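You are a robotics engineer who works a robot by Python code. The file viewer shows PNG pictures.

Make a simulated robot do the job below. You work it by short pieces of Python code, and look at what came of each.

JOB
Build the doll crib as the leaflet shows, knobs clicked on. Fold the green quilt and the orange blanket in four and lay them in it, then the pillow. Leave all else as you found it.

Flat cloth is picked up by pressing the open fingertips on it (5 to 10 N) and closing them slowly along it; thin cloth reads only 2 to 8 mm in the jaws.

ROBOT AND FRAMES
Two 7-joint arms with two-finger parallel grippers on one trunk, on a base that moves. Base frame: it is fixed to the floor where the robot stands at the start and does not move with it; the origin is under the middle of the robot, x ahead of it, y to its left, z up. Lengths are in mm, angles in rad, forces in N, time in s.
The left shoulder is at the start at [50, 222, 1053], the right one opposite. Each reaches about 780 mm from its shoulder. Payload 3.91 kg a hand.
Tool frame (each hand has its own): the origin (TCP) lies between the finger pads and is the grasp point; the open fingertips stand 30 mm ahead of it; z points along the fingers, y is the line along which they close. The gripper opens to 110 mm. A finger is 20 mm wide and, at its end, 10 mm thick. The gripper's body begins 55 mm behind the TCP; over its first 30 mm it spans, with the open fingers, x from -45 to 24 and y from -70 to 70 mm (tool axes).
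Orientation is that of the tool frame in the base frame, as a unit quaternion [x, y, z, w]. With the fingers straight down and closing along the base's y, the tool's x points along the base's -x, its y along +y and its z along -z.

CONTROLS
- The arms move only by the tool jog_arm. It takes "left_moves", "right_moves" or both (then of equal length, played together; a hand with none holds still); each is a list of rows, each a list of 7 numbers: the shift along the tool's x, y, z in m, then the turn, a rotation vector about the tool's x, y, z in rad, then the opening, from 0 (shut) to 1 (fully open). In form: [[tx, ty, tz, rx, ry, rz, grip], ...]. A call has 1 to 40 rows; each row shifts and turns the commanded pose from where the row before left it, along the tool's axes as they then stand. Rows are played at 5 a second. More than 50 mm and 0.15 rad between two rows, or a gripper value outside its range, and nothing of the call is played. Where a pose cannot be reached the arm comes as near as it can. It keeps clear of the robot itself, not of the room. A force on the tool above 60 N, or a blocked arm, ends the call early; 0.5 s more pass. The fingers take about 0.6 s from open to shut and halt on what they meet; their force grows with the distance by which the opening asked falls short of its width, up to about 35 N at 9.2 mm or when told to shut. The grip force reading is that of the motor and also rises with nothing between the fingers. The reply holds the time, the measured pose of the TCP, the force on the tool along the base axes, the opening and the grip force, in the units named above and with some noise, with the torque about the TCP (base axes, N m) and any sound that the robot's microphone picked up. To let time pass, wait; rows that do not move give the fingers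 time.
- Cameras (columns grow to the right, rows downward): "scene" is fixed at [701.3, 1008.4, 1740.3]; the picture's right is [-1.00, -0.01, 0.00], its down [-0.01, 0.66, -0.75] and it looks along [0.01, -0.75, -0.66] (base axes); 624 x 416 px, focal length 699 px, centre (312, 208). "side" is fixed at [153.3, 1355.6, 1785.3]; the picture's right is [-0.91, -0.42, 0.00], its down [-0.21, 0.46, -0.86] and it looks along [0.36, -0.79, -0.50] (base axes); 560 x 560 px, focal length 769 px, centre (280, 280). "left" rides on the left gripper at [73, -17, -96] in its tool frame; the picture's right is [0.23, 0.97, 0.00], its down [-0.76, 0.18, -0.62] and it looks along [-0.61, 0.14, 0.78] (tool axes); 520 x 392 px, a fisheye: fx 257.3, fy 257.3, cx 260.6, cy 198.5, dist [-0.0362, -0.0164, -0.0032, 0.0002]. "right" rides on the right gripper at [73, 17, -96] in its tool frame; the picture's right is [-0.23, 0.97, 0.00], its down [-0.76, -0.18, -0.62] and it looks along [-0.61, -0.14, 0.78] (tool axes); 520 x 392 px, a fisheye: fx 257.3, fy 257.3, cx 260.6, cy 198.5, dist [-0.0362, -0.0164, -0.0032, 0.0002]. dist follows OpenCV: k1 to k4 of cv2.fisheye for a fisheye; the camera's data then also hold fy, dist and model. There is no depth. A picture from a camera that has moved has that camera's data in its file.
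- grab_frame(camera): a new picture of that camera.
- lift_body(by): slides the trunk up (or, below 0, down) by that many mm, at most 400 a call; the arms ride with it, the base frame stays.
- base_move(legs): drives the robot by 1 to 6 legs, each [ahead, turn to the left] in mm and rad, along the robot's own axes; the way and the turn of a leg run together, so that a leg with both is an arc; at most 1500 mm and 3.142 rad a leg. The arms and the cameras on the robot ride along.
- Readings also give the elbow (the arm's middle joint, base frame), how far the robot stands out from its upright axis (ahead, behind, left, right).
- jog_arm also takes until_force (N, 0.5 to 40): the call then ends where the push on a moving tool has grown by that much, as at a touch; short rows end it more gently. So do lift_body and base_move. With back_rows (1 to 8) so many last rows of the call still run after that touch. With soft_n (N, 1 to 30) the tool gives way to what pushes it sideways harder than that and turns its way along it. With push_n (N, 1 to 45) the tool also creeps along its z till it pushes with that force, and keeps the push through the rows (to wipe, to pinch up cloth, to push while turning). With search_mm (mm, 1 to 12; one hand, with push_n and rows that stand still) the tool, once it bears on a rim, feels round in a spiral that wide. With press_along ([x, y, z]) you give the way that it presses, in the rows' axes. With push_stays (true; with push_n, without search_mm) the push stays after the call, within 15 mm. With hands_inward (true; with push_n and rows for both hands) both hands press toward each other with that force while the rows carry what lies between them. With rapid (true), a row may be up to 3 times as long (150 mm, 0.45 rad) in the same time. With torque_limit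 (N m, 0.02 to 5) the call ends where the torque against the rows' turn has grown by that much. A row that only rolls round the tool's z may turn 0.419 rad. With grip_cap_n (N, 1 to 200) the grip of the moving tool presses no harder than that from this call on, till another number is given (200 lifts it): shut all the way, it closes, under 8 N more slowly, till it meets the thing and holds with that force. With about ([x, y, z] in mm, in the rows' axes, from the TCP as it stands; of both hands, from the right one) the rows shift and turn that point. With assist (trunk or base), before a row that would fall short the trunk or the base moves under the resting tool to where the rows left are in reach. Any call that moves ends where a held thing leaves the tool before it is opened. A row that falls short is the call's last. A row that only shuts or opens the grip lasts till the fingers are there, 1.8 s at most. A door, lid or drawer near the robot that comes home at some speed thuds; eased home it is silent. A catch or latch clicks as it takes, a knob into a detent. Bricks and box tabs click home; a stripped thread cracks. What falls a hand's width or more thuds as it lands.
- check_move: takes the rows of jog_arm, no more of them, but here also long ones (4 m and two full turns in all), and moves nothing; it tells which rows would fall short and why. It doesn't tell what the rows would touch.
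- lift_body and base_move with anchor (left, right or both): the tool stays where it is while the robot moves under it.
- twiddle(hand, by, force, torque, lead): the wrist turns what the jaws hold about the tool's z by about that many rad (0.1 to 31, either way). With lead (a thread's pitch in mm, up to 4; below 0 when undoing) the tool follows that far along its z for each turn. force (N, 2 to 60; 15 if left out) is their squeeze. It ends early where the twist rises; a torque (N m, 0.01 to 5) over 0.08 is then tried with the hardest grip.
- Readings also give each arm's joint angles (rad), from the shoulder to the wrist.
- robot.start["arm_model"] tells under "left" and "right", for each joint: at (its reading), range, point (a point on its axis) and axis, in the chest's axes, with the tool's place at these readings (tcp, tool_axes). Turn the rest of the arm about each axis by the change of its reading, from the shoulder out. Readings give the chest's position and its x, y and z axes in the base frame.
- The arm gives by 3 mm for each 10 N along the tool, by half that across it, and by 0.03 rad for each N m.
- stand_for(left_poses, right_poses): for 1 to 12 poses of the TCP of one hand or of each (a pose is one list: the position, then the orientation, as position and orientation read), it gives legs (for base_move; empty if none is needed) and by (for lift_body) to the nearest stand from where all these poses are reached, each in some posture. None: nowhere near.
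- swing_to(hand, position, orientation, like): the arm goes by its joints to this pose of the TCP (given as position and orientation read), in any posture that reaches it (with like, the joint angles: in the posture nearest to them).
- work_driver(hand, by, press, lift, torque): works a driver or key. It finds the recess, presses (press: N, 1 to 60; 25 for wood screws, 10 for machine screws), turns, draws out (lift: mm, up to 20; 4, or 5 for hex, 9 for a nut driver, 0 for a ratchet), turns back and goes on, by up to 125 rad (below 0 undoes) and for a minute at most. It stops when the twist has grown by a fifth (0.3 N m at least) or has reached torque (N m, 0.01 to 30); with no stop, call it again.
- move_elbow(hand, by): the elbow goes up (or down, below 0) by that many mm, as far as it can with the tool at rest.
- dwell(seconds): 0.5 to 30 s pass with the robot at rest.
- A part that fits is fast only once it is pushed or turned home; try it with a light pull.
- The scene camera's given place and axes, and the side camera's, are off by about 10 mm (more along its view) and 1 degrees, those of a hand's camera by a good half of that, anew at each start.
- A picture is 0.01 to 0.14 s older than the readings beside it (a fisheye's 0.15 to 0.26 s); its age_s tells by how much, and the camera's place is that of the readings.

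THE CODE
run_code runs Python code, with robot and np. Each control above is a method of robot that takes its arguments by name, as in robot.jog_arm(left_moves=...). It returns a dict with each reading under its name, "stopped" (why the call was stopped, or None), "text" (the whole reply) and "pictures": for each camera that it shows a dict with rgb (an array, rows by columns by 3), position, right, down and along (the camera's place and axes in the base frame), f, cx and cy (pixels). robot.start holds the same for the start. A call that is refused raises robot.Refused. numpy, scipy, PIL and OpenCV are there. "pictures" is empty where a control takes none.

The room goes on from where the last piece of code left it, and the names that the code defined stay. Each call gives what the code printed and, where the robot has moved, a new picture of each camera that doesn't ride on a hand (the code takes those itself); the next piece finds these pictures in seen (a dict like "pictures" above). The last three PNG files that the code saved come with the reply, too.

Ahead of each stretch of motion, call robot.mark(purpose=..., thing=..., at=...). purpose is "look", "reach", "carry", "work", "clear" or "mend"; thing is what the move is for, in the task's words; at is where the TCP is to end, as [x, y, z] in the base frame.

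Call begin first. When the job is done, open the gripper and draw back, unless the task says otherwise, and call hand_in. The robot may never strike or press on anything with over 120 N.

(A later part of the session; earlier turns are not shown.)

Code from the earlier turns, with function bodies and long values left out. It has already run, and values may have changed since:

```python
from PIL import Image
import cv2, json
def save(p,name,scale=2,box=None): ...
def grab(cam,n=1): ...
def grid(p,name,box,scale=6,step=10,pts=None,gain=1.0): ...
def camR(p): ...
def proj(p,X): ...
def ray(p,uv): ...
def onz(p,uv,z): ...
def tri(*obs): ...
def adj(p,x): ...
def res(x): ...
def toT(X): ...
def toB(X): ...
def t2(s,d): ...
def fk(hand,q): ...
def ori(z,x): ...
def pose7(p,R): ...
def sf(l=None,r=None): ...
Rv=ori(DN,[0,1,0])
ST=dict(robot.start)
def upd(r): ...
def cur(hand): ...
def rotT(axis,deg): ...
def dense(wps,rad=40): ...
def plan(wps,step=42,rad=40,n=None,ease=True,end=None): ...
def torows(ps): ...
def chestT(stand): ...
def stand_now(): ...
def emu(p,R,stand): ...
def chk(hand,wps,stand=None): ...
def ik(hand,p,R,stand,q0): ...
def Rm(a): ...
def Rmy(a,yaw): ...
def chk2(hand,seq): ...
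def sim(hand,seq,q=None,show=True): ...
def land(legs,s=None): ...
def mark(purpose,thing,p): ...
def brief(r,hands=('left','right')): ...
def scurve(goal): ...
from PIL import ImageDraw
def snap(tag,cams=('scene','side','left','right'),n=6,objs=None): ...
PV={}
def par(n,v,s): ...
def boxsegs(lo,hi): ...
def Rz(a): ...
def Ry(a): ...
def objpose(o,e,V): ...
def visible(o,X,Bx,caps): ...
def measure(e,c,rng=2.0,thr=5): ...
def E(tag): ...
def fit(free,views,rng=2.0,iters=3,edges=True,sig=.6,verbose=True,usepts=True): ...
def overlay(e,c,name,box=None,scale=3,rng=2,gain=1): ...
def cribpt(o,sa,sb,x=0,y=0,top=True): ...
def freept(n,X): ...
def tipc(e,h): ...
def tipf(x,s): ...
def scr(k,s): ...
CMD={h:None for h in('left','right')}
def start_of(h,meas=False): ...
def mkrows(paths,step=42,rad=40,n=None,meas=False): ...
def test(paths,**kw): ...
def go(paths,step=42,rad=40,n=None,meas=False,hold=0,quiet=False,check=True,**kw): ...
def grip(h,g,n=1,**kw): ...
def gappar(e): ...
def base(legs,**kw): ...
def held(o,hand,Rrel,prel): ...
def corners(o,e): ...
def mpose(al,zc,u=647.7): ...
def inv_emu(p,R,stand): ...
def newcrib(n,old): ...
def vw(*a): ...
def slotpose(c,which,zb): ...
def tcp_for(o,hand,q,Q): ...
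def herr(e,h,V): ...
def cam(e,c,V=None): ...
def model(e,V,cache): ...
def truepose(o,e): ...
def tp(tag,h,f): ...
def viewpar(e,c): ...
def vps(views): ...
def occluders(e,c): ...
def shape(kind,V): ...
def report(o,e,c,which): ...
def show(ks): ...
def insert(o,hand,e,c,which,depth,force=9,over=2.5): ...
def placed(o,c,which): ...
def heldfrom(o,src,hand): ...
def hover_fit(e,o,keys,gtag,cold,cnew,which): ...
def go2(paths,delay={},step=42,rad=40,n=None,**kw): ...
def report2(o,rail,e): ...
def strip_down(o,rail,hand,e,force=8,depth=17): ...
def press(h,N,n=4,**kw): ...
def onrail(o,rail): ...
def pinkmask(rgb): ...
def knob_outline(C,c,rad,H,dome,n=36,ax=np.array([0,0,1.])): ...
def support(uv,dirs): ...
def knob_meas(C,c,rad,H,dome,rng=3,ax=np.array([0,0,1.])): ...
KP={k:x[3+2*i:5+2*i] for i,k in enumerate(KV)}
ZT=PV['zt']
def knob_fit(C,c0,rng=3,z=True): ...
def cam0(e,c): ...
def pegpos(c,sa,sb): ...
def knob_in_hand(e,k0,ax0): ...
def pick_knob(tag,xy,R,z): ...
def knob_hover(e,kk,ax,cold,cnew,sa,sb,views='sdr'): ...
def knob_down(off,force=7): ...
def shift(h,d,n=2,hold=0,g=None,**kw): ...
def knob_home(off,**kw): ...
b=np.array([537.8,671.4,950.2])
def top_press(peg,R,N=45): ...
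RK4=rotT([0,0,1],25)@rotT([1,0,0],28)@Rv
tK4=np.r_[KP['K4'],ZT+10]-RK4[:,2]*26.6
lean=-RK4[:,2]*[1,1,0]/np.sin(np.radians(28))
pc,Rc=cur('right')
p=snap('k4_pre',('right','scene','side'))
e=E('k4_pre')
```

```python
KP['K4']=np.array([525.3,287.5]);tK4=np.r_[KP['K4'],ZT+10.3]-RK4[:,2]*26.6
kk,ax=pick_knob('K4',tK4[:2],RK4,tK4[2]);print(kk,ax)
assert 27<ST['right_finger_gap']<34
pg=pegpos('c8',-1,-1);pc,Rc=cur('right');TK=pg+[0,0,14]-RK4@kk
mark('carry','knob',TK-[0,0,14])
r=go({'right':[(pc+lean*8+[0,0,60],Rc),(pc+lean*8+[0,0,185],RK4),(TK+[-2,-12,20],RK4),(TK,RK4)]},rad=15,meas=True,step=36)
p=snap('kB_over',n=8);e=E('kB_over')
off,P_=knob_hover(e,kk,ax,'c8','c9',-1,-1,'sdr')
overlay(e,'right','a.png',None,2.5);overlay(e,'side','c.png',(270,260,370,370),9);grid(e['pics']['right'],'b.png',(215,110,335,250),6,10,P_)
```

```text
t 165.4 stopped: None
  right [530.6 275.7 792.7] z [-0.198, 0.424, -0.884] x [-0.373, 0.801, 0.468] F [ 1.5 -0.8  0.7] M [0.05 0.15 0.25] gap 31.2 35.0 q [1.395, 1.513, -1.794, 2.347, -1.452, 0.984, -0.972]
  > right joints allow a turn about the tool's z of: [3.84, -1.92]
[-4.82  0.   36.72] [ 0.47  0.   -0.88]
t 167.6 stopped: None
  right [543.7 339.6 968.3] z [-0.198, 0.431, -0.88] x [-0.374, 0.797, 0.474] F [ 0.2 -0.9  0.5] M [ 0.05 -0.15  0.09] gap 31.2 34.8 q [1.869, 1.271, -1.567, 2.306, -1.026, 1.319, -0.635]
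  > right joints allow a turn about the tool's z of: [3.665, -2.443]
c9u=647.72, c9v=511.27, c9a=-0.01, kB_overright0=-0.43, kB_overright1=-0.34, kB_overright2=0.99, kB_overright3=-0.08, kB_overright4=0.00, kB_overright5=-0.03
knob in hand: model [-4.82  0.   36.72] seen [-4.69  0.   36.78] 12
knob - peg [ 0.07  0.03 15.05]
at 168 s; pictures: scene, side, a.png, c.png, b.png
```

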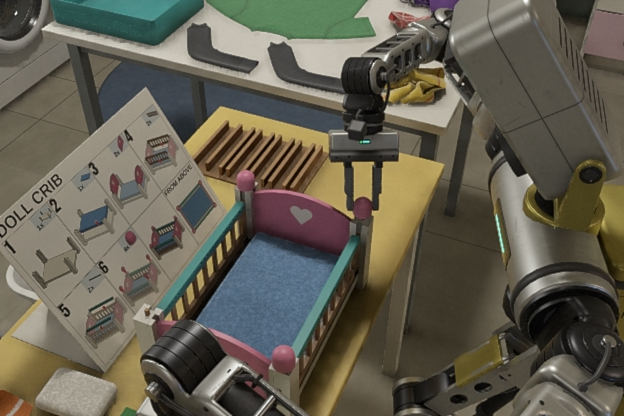

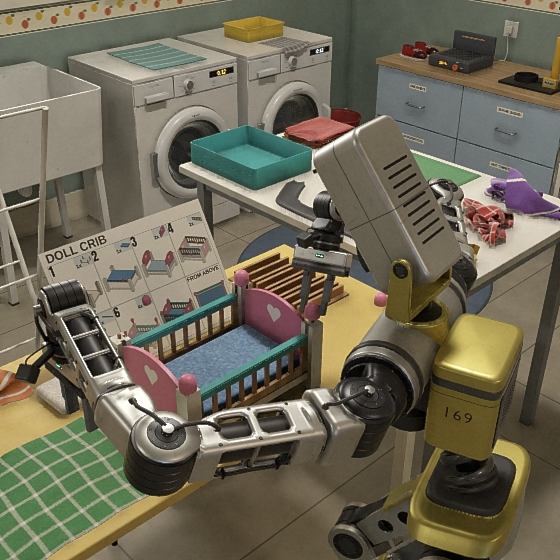

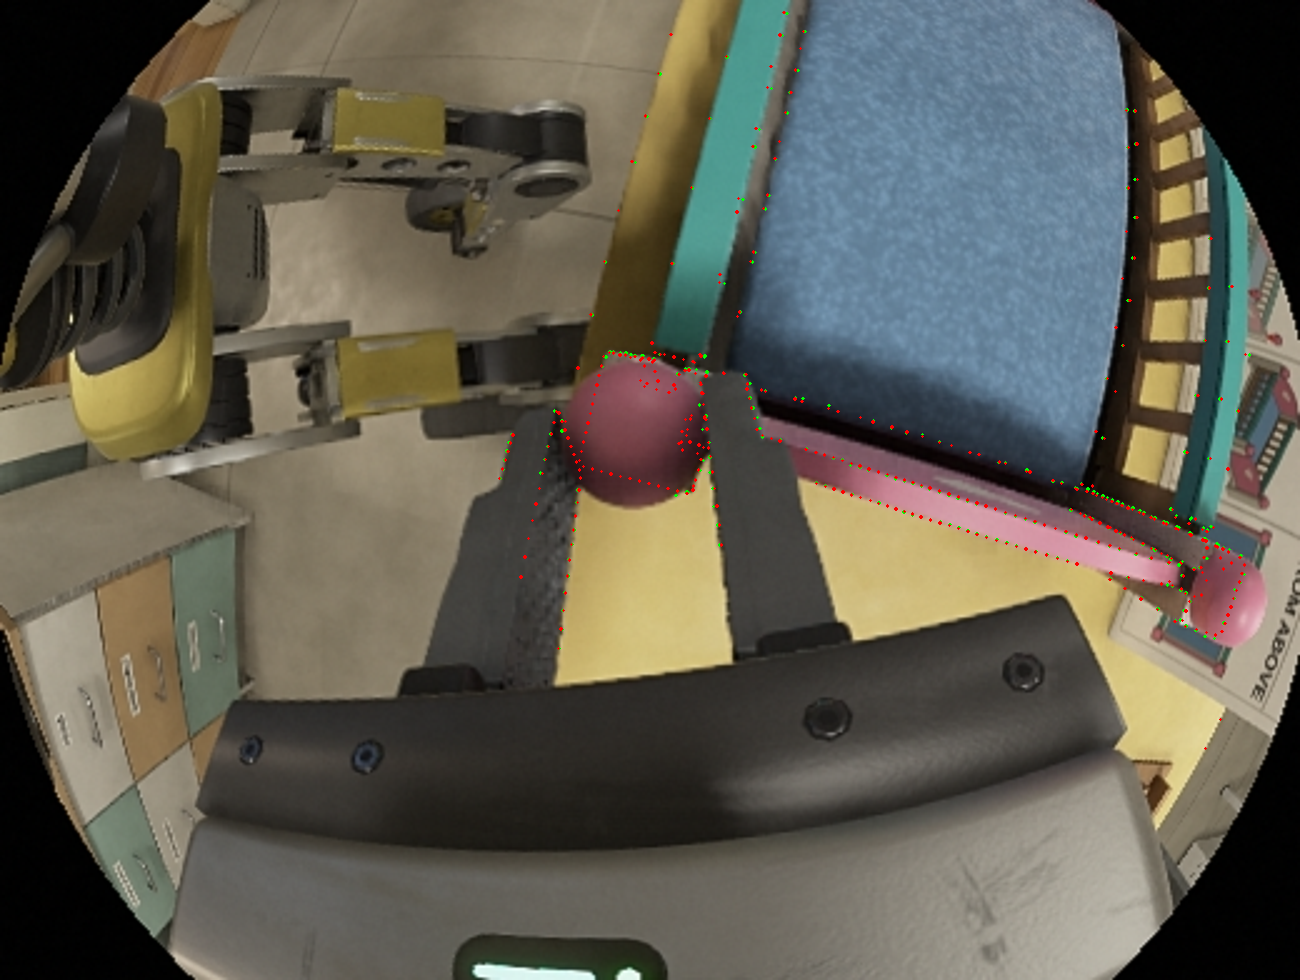

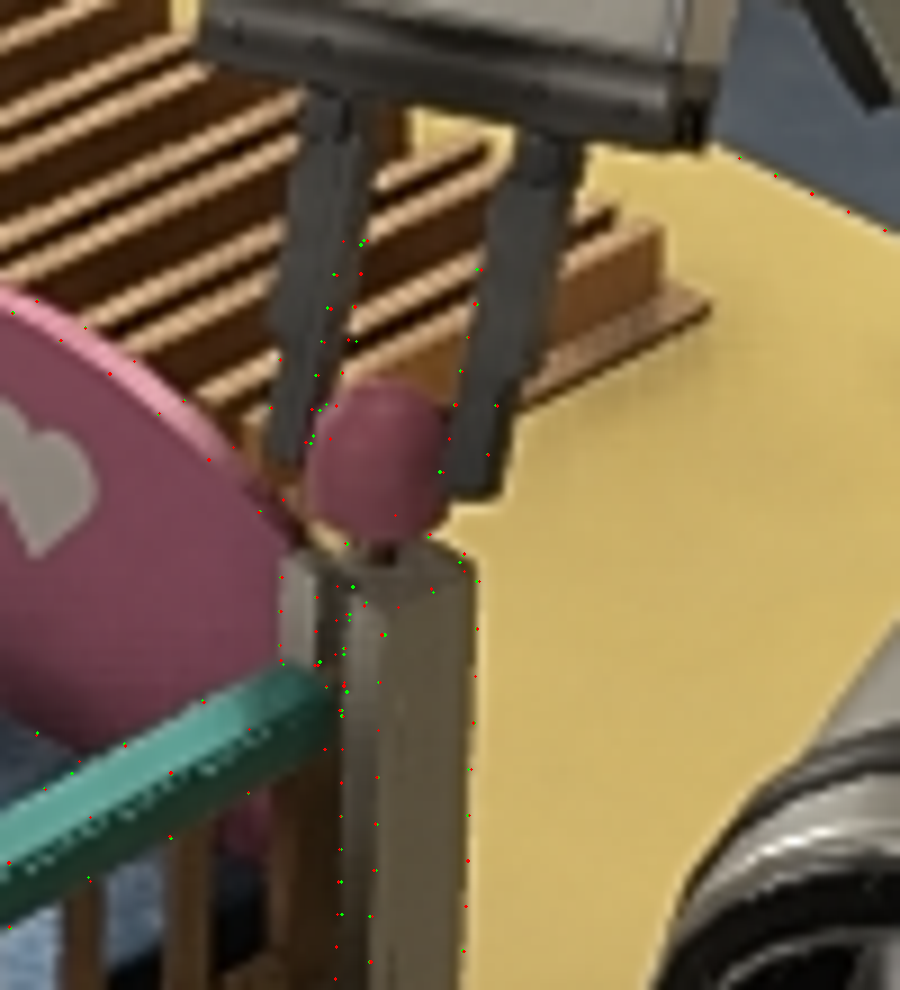

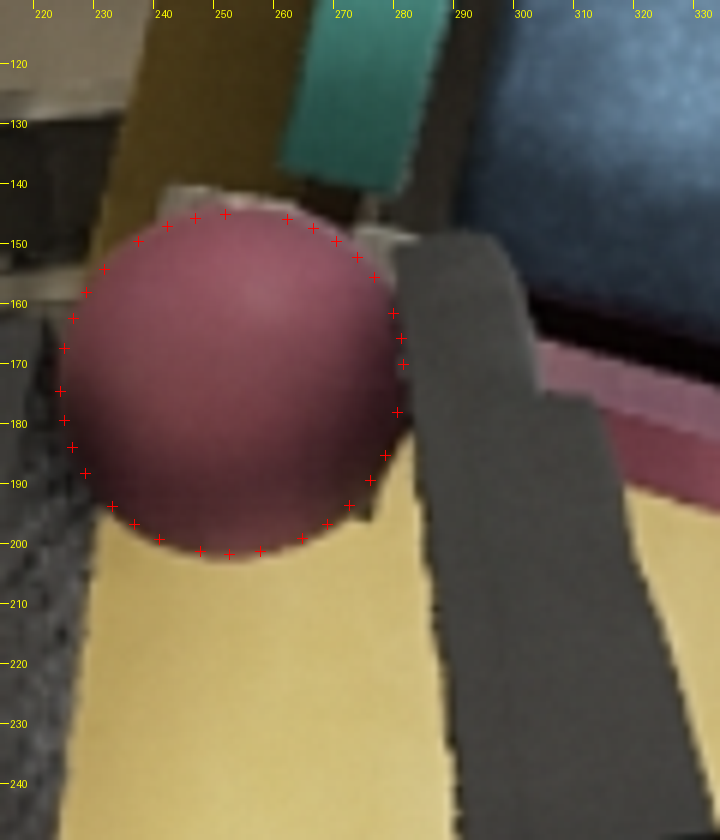

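```python
def top_press(peg,R,N=45):
    grip('right',.42);pc,Rc=cur('right');tcp=peg+[0,0,31]-R[:,2]*30
    go({'right':[(pc+[0,0,38],Rc,.42),(tcp+[0,0,10],R,0)]},step=32,rad=8,meas=True,quiet=True,hold=1)
    go({'right':[(tcp+[0,0,-3],R)]},step=3,meas=True,until_force=7,hold=1)
    return press('right',N,4)
mark('work','knob',pg+[0,0,60])
b=knob_down(off);assert (cur('right')[0]-b)[2]<4
RvB=rotT([0,0,1],15)@Rv
r=top_press(pegpos('c9',-1,-1),RvB)
```

```text
t 169.8 stopped: None
  right [543.5 339.3 953.8] z [-0.197, 0.433, -0.88] x [-0.374, 0.796, 0.476] F [-0.9 -1.8  6.6] M [ 0.02 -0.09  0.08] gap 31.2 35.5 q [1.831, 1.285, -1.585, 2.321, -1.066, 1.288, -0.648]
  > right joints allow a turn about the tool's z of: [3.665, -2.269]
knob base over the post [-0.14 -0.27  0.55]
t 170.8 stopped: None
  right [543.5 339.3 954. ] z [-0.196, 0.431, -0.881] x [-0.375, 0.797, 0.473] F [-0.4 -1.   1. ] M [-0.01 -0.16  0.05] gap 46.3 0.1 q [1.833, 1.281, -1.583, 2.321, -1.065, 1.292, -0.646]
  > right joints allow a turn about the tool's z of: [3.665, -2.269]
t 174.5 stopped: stopped in row 6 (right hand): the force on the tool changed by as much as was asked; the commanded pose now lies on the row's line, as far along as the tool got
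  right [538.2 351.6 980.2] z [0.001, -0.003, -1.0] x [-0.258, 0.966, -0.003] F [-0.2 -0.5  1. ] M [ 0.02 -0.04  0.11] gap 0.0 27.6 q [2.047, 0.887, -1.616, 2.278, -1.131, 1.623, -0.103]
  > right joints allow a turn about the tool's z of: [3.491, -2.967]
  > stopped in row 6 (right hand): the force on the tool changed by as much as was asked; the commanded pose now lies on the row's line, as far along as the tool got
t 175.4 stopped: None
  right [537.7 351.4 979. ] z [0.013, 0.003, -1.0] x [-0.258, 0.966, -0.001] F [-0.8 -5.6 44.3] M [-0.28 -0.05  0.16] gap 0.0 26.8 q [2.037, 0.89, -1.613, 2.285, -1.148, 1.62, -0.099]
  > right joints allow a turn about the tool's z of: [3.491, -2.967]
  > heard: snap
sank 1.2
at 175 s; pictures: scene, side
```

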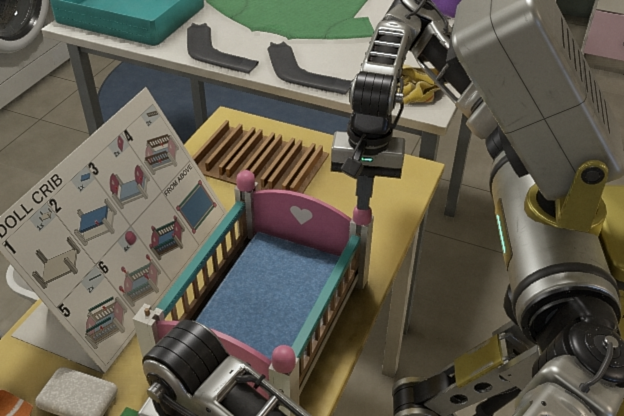

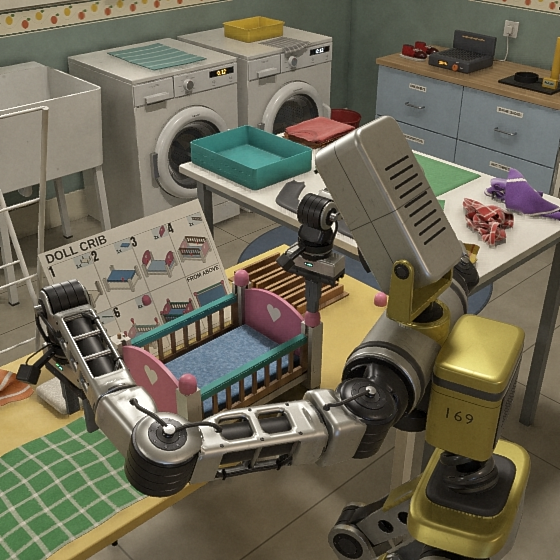

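```python
pc,Rc=cur('right');CMD['right']=(pc-[0,0,21],RvB)
mark('reach','knob',(*KP['K1'],790.8))
r=go({'right':[(pc+[0,0,30],RvB,0),((610,180,1000),Rv,.44),((*KP['K1'],900),Rv,.44),((*KP['K1'],832),Rv,.44)]},rad=22)
p=snap('k1_pre',('right','scene','side'));e=E('k1_pre');print(knob_fit(cam0(e,'right'),np.r_[KP['K1'],ZT]),KP['K1'])
grid(E('h1_over')['pics']['right'],'a.png',(400,60,520,392),4,10,gain=1.3)
grid(E('A')['pics']['right'],'b.png',(420,120,520,350),6,10,gain=1.3)
grid(E('A')['pics']['left'],'c.png',(340,20,520,370),4,10,gain=1.9)
```

```text
t 178.6 stopped: None
  right [648.7 -13.7 835.5] z [0.0, 0.0, -1.0] x [-0.002, 1.0, 0.0] F [-0.7 -0.1  0.9] M [ 0.02 -0.07  0.14] gap 48.7 0.1 q [1.868, 1.827, -1.894, 1.791, -1.651, 1.553, -1.265]
  > right joints allow a turn about the tool's z of: [4.189, -1.745]
(array([648.09, -11.66, 758.  ]), np.int64(21), np.float64(0.17141458483713765)) [648.   -13.53]
at 179 s; pictures: scene, side, a.png, b.png, c.png
```

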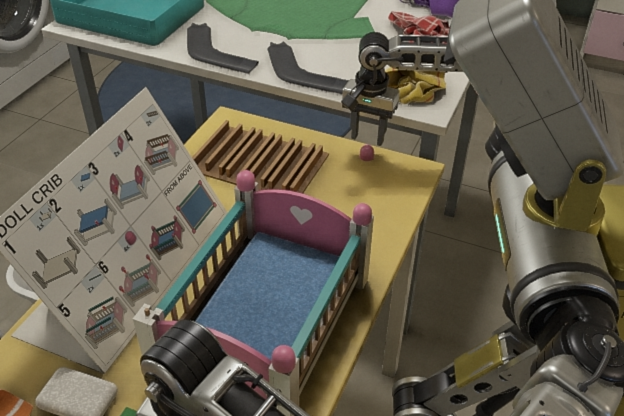

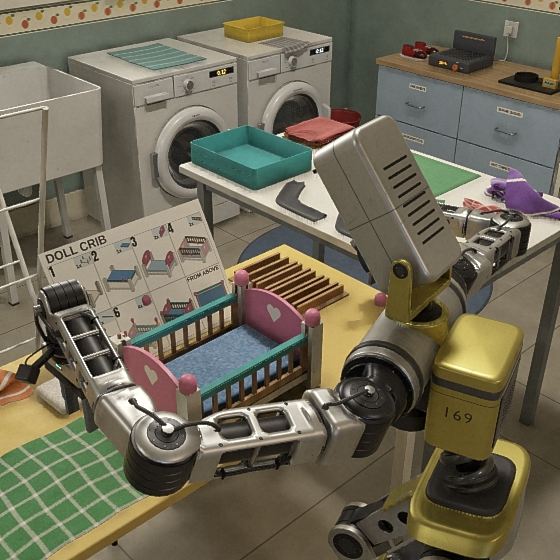

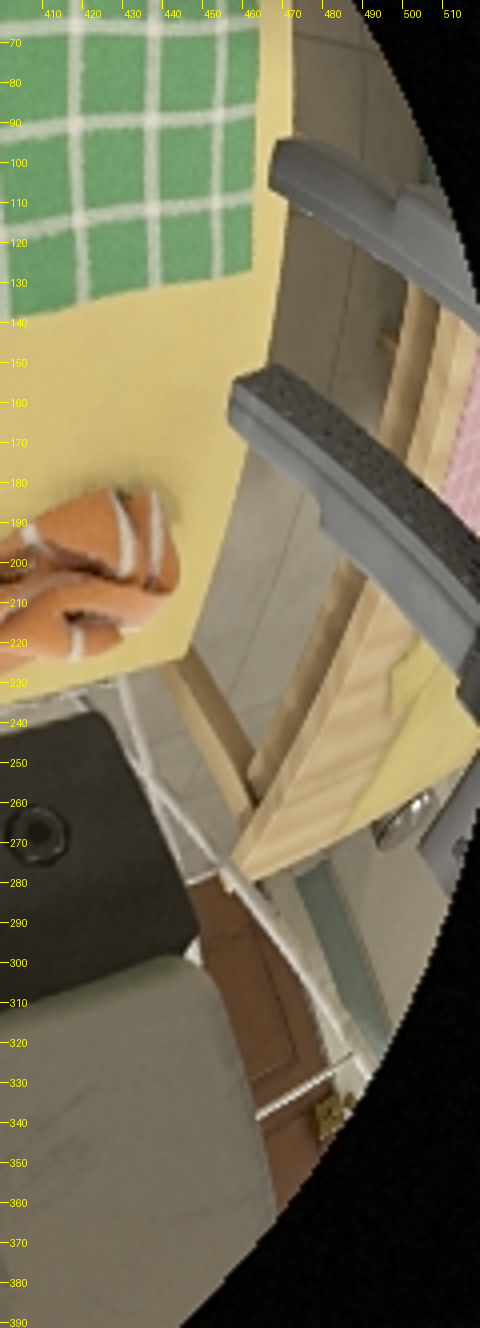

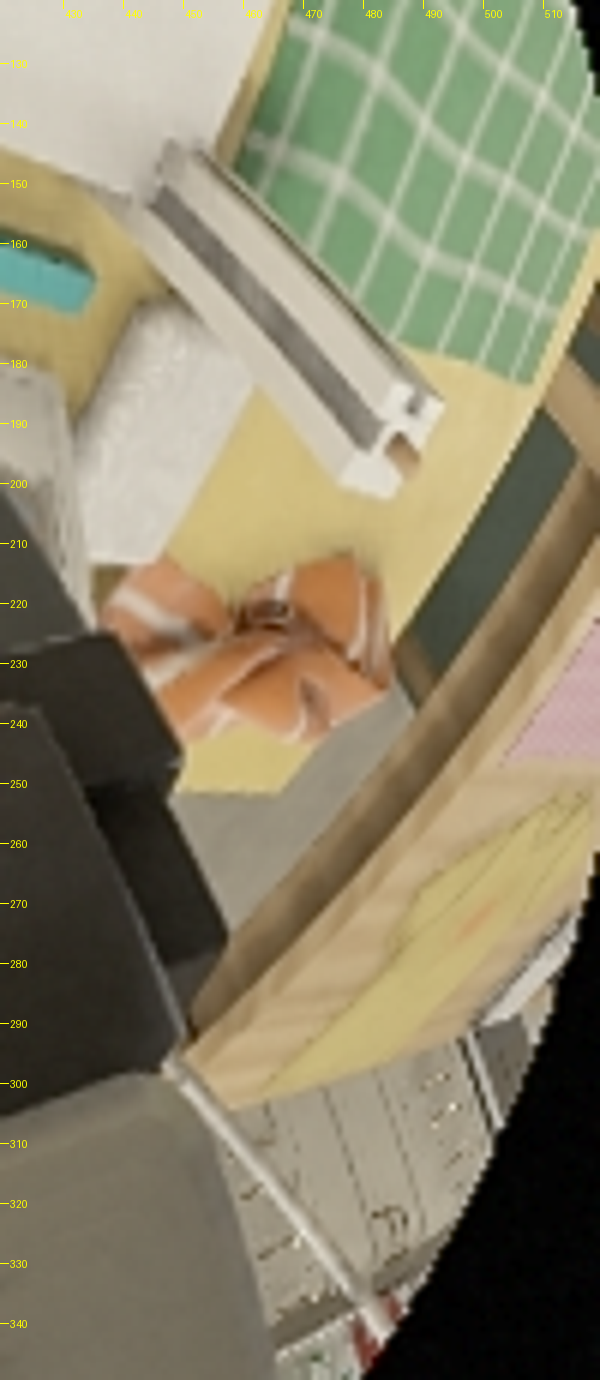

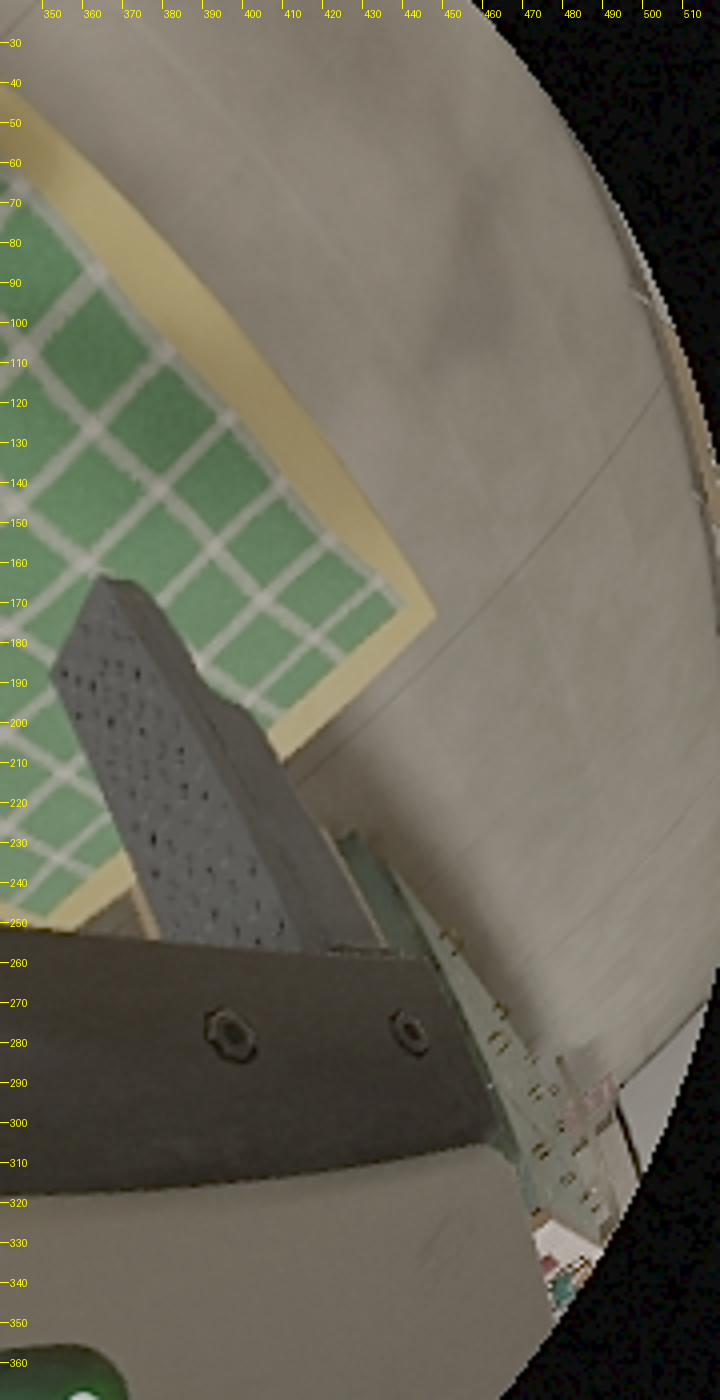

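```python
print('other table corner',tri((cam(E('h1_over'),'right'),(455.5,280)),(cam(E('A'),'right'),(448,297))))
for uv in [(505,175),(490,205),(512,140)]: print(onz(cam(E('h1_over'),'right'),uv,760))
print('left leg foot',onz(cam(E('start'),'right'),(449.5,121),0),'right leg foot',onz(cam(E('start'),'right'),(272,62),0))
def ortho(C,z=None,box=(440,1090,660,1140),sc=2.0,gain=1.0,lines=True):
    "top view: up is +u (away), left is +v"
    z=PV['zt']+1 if z is None else z
    us=np.arange(box[1],box[0],-1/sc);vs=np.arange(box[3],box[2],-1/sc);U,V_=np.meshgrid(us,vs,indexing='ij')
    X=np.stack([U.ravel(),V_.ravel(),np.full(U.size,z)],1);uv=proj(C,X);ok=((X-C['position'])@C['along']>0)
    mx=np.where(ok,uv[:,0],-5).reshape(U.shape).astype(np.float32);my=uv[:,1].reshape(U.shape).astype(np.float32)
    a=cv2.remap(C['rgb'],mx,my,cv2.INTER_CUBIC);a=np.clip(255*(a/255.)**(1/gain),0,255).astype(np.uint8)
    if not lines: return a
    im=Image.fromarray(a);d=ImageDraw.Draw(im)
    for u in range(int(np.ceil(box[0]/50))*50,int(box[1]),50):
        y=(box[1]-u)*sc;d.line([(0,y),(10,y)],fill=(255,255,0));d.text((12,y-5),str(u),fill=(255,255,0))
        for v in range(int(np.ceil(box[2]/50))*50,int(box[3]),50):
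            x=(box[3]-v)*sc;d.line([(x-3,y),(x+3,y)],fill=(0,0,255));d.line([(x,y-3),(x,y+3)],fill=(0,0,255))
    for v in range(int(np.ceil(box[2]/50))*50,int(box[3]),50):
        x=(box[3]-v)*sc;d.line([(x,0),(x,10)],fill=(255,255,0));d.text((x-10,12),str(v),fill=(255,255,0))
    return np.array(im)
Image.fromarray(np.hstack([ortho(cam(E('h1_over'),'right'),sc=1.6),ortho(cam(E('kD_over'),'left'),sc=1.6,gain=1.4)])).save('a.png')
```

```text
other table corner [1279.13 1183.58  815.51]
[ 930.23 1305.93  760.  ]
[1033.36 1272.67  760.  ]
[ 816.64 1298.56  760.  ]
left leg foot [ 518.05 1031.3     0.  ] right leg foot [512.54 -15.46   0.  ]
at 179 s; pictures: a.png
```

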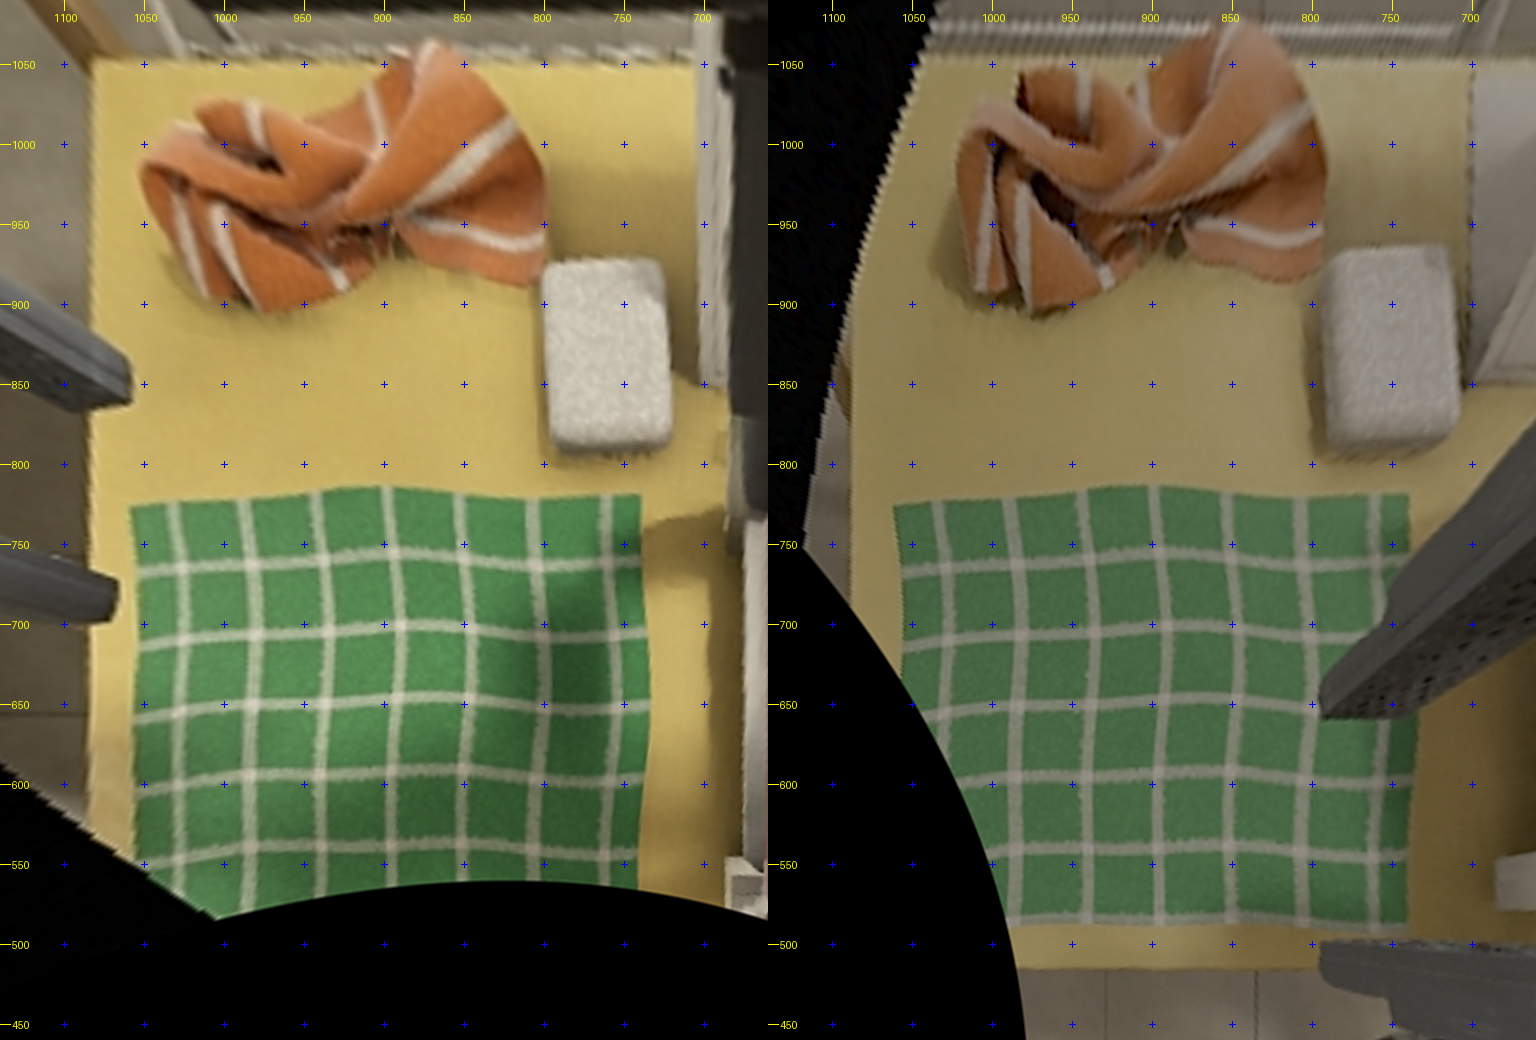

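```python
def chest_of(X,st): o,Q=chestT(st);return Q.T@(np.array(X)-o*[1,1,0])
for t,c,uvs in (('m_over','left',[(133,49),(178,33),(156,41),(163,107),(201,97)]),('kD_over','left',[(123,114),(165,101)]),('kD_over','right',[(137,122),(177,90)])):
    C=cam(E(t),c)
    for zz in (80,): print(t,[chest_of(onz(C,uv,zz),E(t)['stand']).round(0).tolist() for uv in uvs])
print('wheel tri',[chest_of(tri((cam(E('kD_over'),'left'),a),(cam(E('kD_over'),'right'),b)),E('kD_over')['stand']) for a,b in (((144,108),(157,107)),((163,138),(191,111)))])
print('behind',tri((cam(E('m_pre'),'left'),(107/3,328/3)),(cam(E('m_over'),'left'),(148/2.5,232/2.5)),(cam(E('kD_over'),'left'),(85/2.5,405/2.5))))
C=cam0(E('A'),'right');p,R=E('A')['right']
for uv in ((93,281),(425,238.5)):
    d=R.T@ray(C,uv);o=R.T@(C['position']-p);print('bar corner',o+d*(23-o[0])/d[0])
grid(E('m_over')['pics']['left'],'a.png',(0,0,260,230),5,10,gain=1.8)
for uu in (700,760,820):
    o=robot.stand_for(left_poses=[pose7((uu,1036,790),Rv),pose7((530,1036,790),Rv)],right_poses=[pose7((uu,760,790),Rv),pose7((530,760,790),Rv)])
    print(uu,o['text'].replace('\n',' '), land(o['legs']) if o.get('legs') else None)
```

```text
m_over [[-192.0, 180.0, 80.0], [40.0, 175.0, 80.0], [-68.0, 173.0, 80.0], [-172.0, -174.0, 80.0], [39.0, -168.0, 80.0]]
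kD_over [[-186.0, 168.0, 80.0], [40.0, 179.0, 80.0]]
kD_over [[-197.0, 186.0, 80.0], [45.0, 180.0, 80.0]]
wheel tri [array([-50.2 , 178.29, 118.6 ]), array([129.44, 111.64, 346.83])]
behind [-831.24  105.85   66.55]
bar corner [ 23.   -53.39 -57.09]
bar corner [ 23.    54.51 -56.82]
700 legs: [[0.0, 0.785], [212.1, 0.0], [0.0, -0.785]] by: 0.0 [295.86 596.39  19.07]
760 legs: [[0.0, 0.588], [270.4, 0.0], [0.0, -0.588]] by: -200.0 [366.67 620.94  19.07]
820 legs: [[0.0, 0.927], [375.0, 0.0], [0.0, -0.927]] by: 0.0 [317.79 762.69  19.07]
at 179 s; pictures: scene, side, a.png
```

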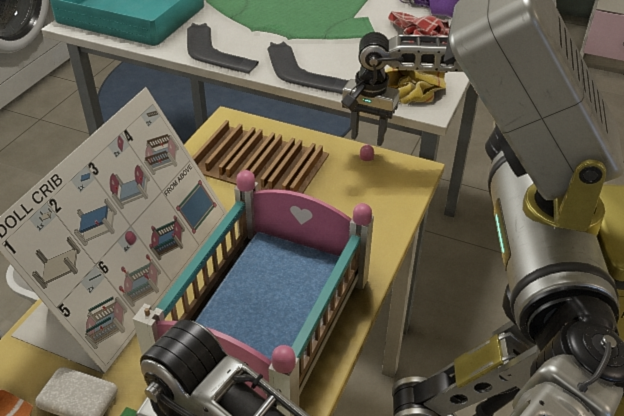

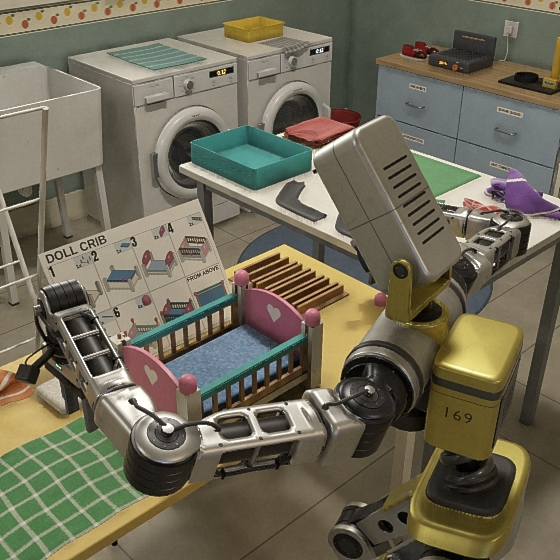

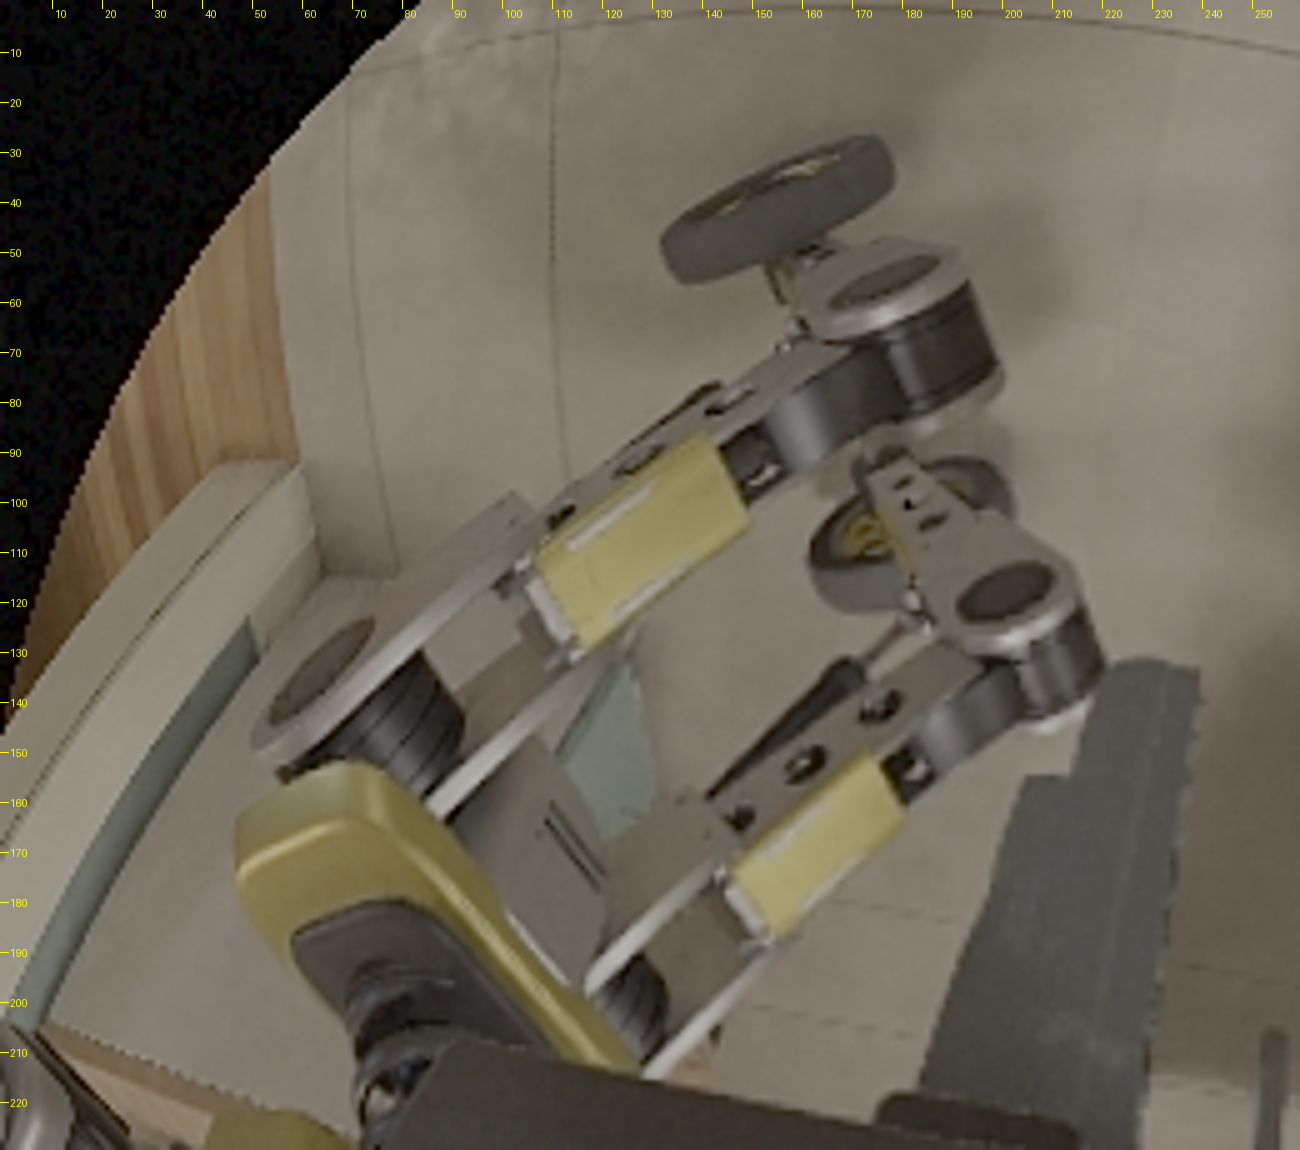

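```python
import inspect
print(cur('right')[0], cur('left')[0], stand_now())
e=snap('ctx3_0')
print(e.keys())
```

```text
[648.75 -13.71 835.5 ] [ 537.82  879.7  1000.2 ] (np.float64(203.02601210663062), np.float64(405.6871681580257), np.float64(19.066146879062572), np.float64(1055.0999999999997))
dict_keys(['scene', 'side', 'left', 'right'])
at 179 s; pictures: none, as the robot has not moved
```

```python
e=E('ctx3_0')
a=np.concatenate([e['pics']['right']['rgb'],e['pics']['left']['rgb']],1)
Image.fromarray(a).resize((1560,588)).save('h.png')
save(e['pics']['scene'],'s.png',2)
save(e['pics']['side'],'d.png',2)
```

```text
at 179 s; pictures: h.png, s.png, d.png
```

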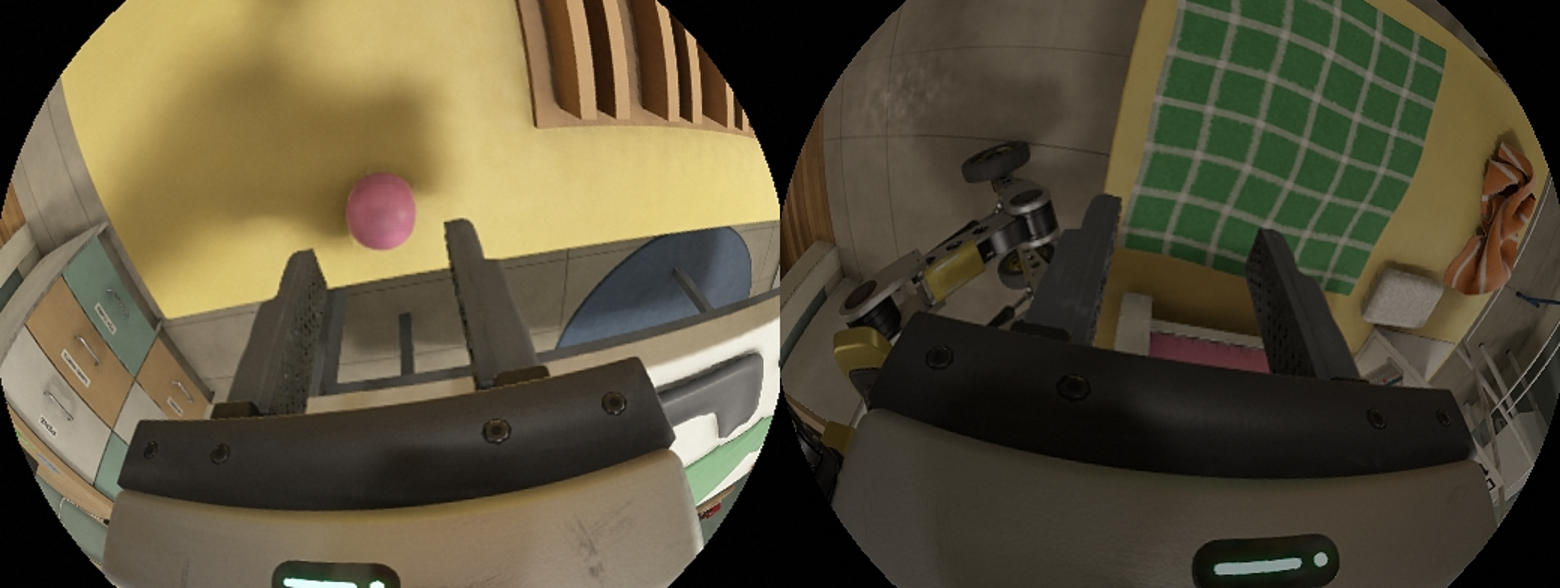

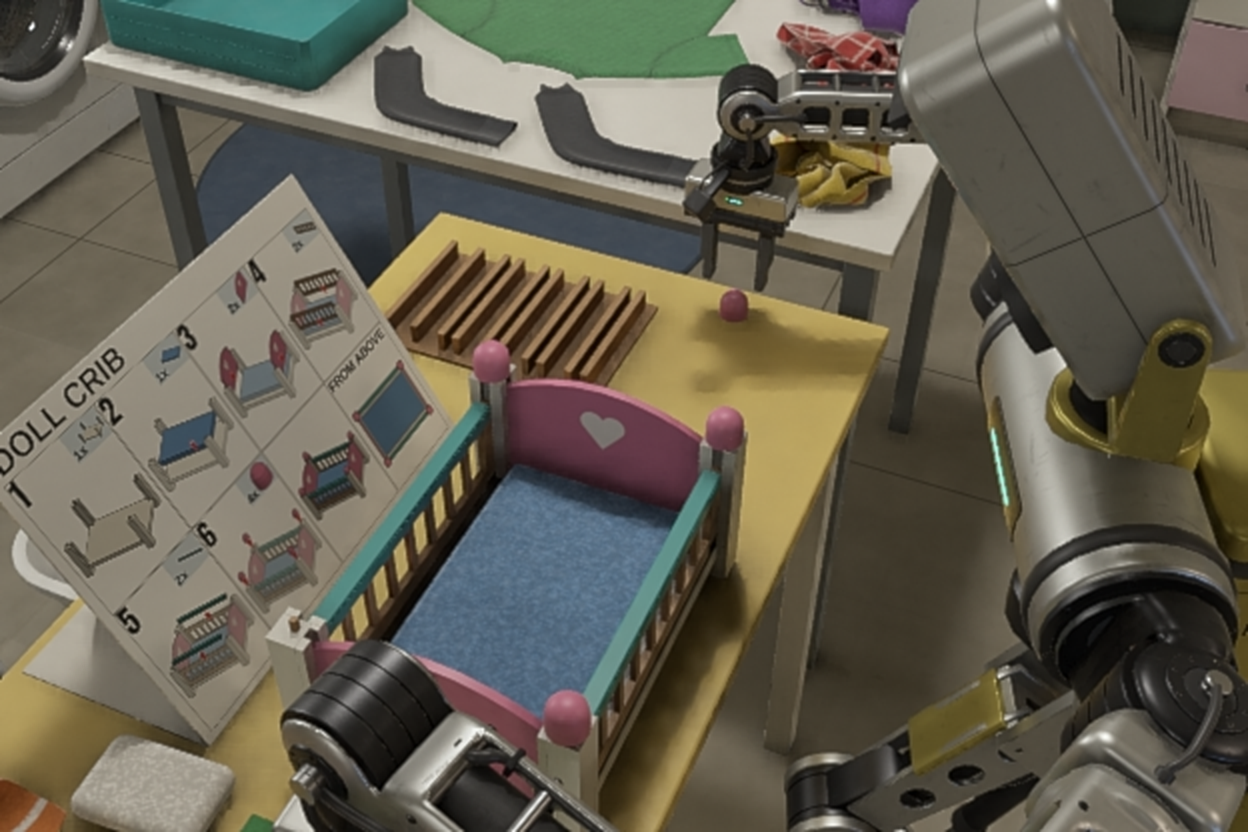

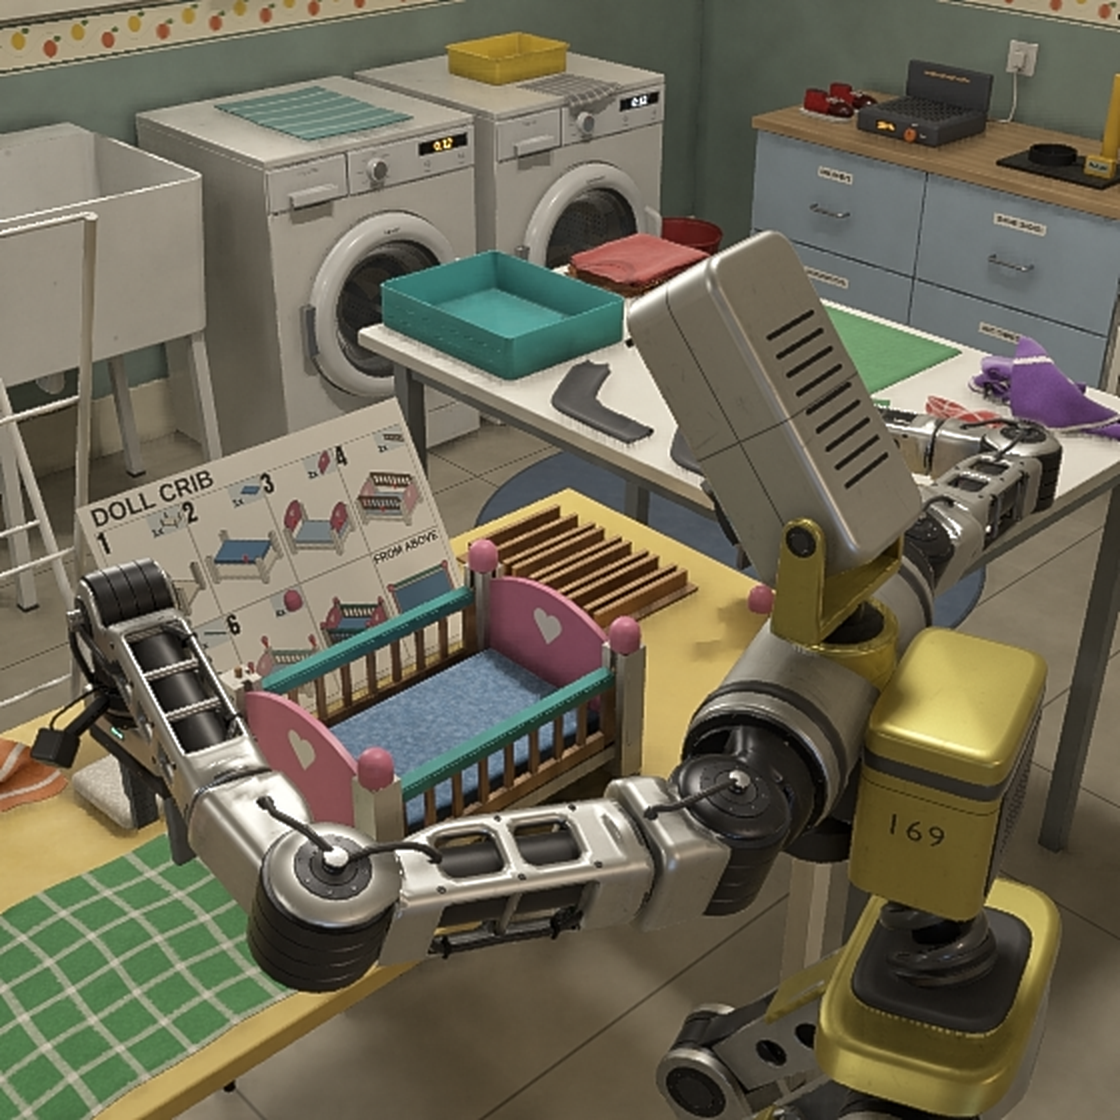

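```python
mark('reach','knob',(648.1,-12.8,790.8))
kk,ax=pick_knob('K1',(648.1,-12.8),Rv,790.8)
print(kk,ax)
```

```text
t 180.6 stopped: None
  right [648.4 -11.8 790.8] z [0.0, 0.0, -1.0] x [0.005, 1.0, 0.0] F [-1.4 -0.2 -0.7] M [ 0.09 -0.07  0.14] gap 31.7 35.3 q [1.84, 1.81, -2.019, 1.772, -1.672, 1.401, -1.248]
  > right joints allow a turn about the tool's z of: [4.189, -1.745]
[-1.73  0.   32.8 ] [ 0.  0. -1.]
at 181 s; pictures: scene, side
```

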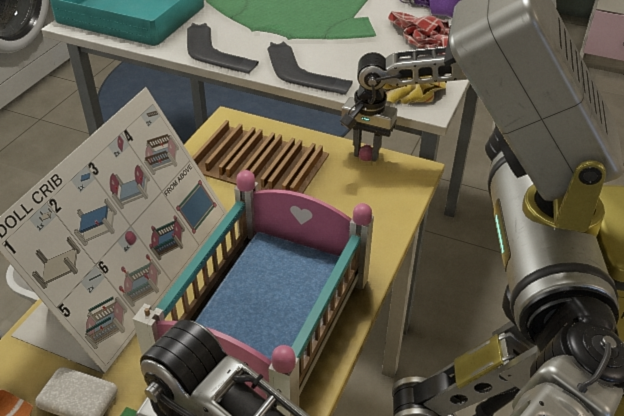

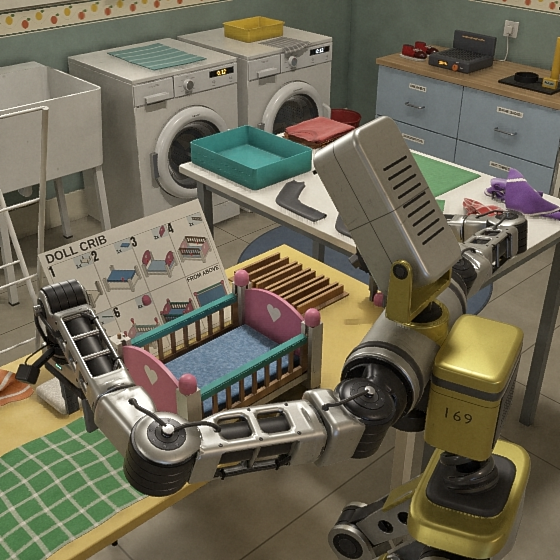

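```python
print({k:v for k,v in ST.items() if 'elbow' in k}, toT(ST['right_elbow']) if 'right_elbow' in ST else None)
print(robot.start['arm_model']['right'])
print(ST['text'])
```

```text
{'left_elbow': [590.0, 745.0, 1104.0], 'right_elbow': [315.0, -216.0, 1031.0]} [ 373.19  -81.29 1031.  ]
{'at': [-0.37909, 2.39389, 0.60563, 1.92999, -0.83828, 1.38265, -2.44643], 'range': [[-1.15192, 2.96706], [-0.40143, 2.56563], [-2.56563, 2.56563], [0.03491, 2.51327], [-2.86234, 2.86234], [-2.00713, 2.00713], [-3.00197, 3.00197]], 'point': [[50.0, -157.8, 0.0], [50.0, -222.2, 0.0], [74.2, -282.9, 60.8], [148.9, -416.2, 203.8], [229.8, -368.0, 199.7], [377.4, -244.7, 163.0], [377.4, -244.7, 108.0]], 'axis': [[0.0, -1.0, 0.0], [-0.929, 0.0, 0.37], [0.2713, -0.68, 0.6812], [-0.322, 0.6028, 0.73], [0.7538, 0.6298, -0.1876], [-0.6412, 0.7673, -0.0005], [0.0, -0.0007, -1.0]], 'slides': [False, False, False, False, False, False, False], 'tcp': [377.4, -244.8, -27.0], 'tool_axes': [[-1.0, -0.0009, 0.0], [-0.0009, 1.0, -0.0007], [0.0, -0.0007, -1.0]]}
clock: 180.6
left_position: [829.8, 612.0, 1000.2]
left_orientation: [0.83, 0.558, -0.004, -0.003]
left_wrist_force: [-0.3, 1.0, 2.3]
left_mean force: [-0.39, 0.98, 2.2]
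left_moment: [-0.03, -0.03, 0.01]
left_finger_gap: 50.2
left_finger_force: 0.1
left_joint angles: [1.841, 0.981, -1.51, 1.48, 1.703, -1.874, -1.379]
left_elbow: [590.0, 745.0, 1104.0]
right_position: [596.1, -255.4, 790.8]
right_orientation: [0.831, 0.556, 0.0, 0.0]
right_wrist_force: [-1.4, 0.3, -0.7]
right_mean force: [-1.42, 0.19, -0.64]
right_moment: [0.06, -0.1, 0.14]
right_finger_gap: 31.7
right_finger_force: 35.3
right_joint angles: [1.84, 1.81, -2.019, 1.772, -1.672, 1.401, -1.248]
right_elbow: [315.0, -216.0, 1031.0]
right joints allow a turn about the tool's z of: [4.189, -1.745]
trunk travel left (down, up): [-297.0, 186.0]
robot x, y, heading: [343.9, 303.8, -0.053]
stands out: [530.0, 290.0, 520.0, 590.0]
chest position: [340.9, 299.2, 1054.0]
chest axes: [[0.9986, -0.0537, 0.0], [0.0537, 0.9986, 0.0], [0.0, 0.0, 1.0]]
at 181 s; pictures: none, as the robot has not moved
```

```python
S1=(195,890,0,1155)
pgC=pegpos('c9',1,1);print(pgC)
print(chk2('right',[((653,328,910),Rv,stand_now()),(pgC+[0,0,47],Rv,S1),(pgC+[0,0,30],Rv,S1),((770,760,900),Rv,S1),((770,760,788),Rv,S1),((650,760,920),Rv,S1),((515,760,800),rotT([0,1,0],-35)@Rv,S1)]))
print(chk2('left',[((700,1036,1000),Rv,S1),((770,1036,788),Rv,S1),((650,1036,920),Rv,S1),((515,1036,800),rotT([0,1,0],-35)@Rv,S1)]))
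print((rotT([0,1,0],-35)@Rv)[:,2])
```

```text
[757.75 671.25 919.61]
every row is in reach
every row is in reach
[ 0.57  0.   -0.82]
at 181 s; pictures: scene, side
```

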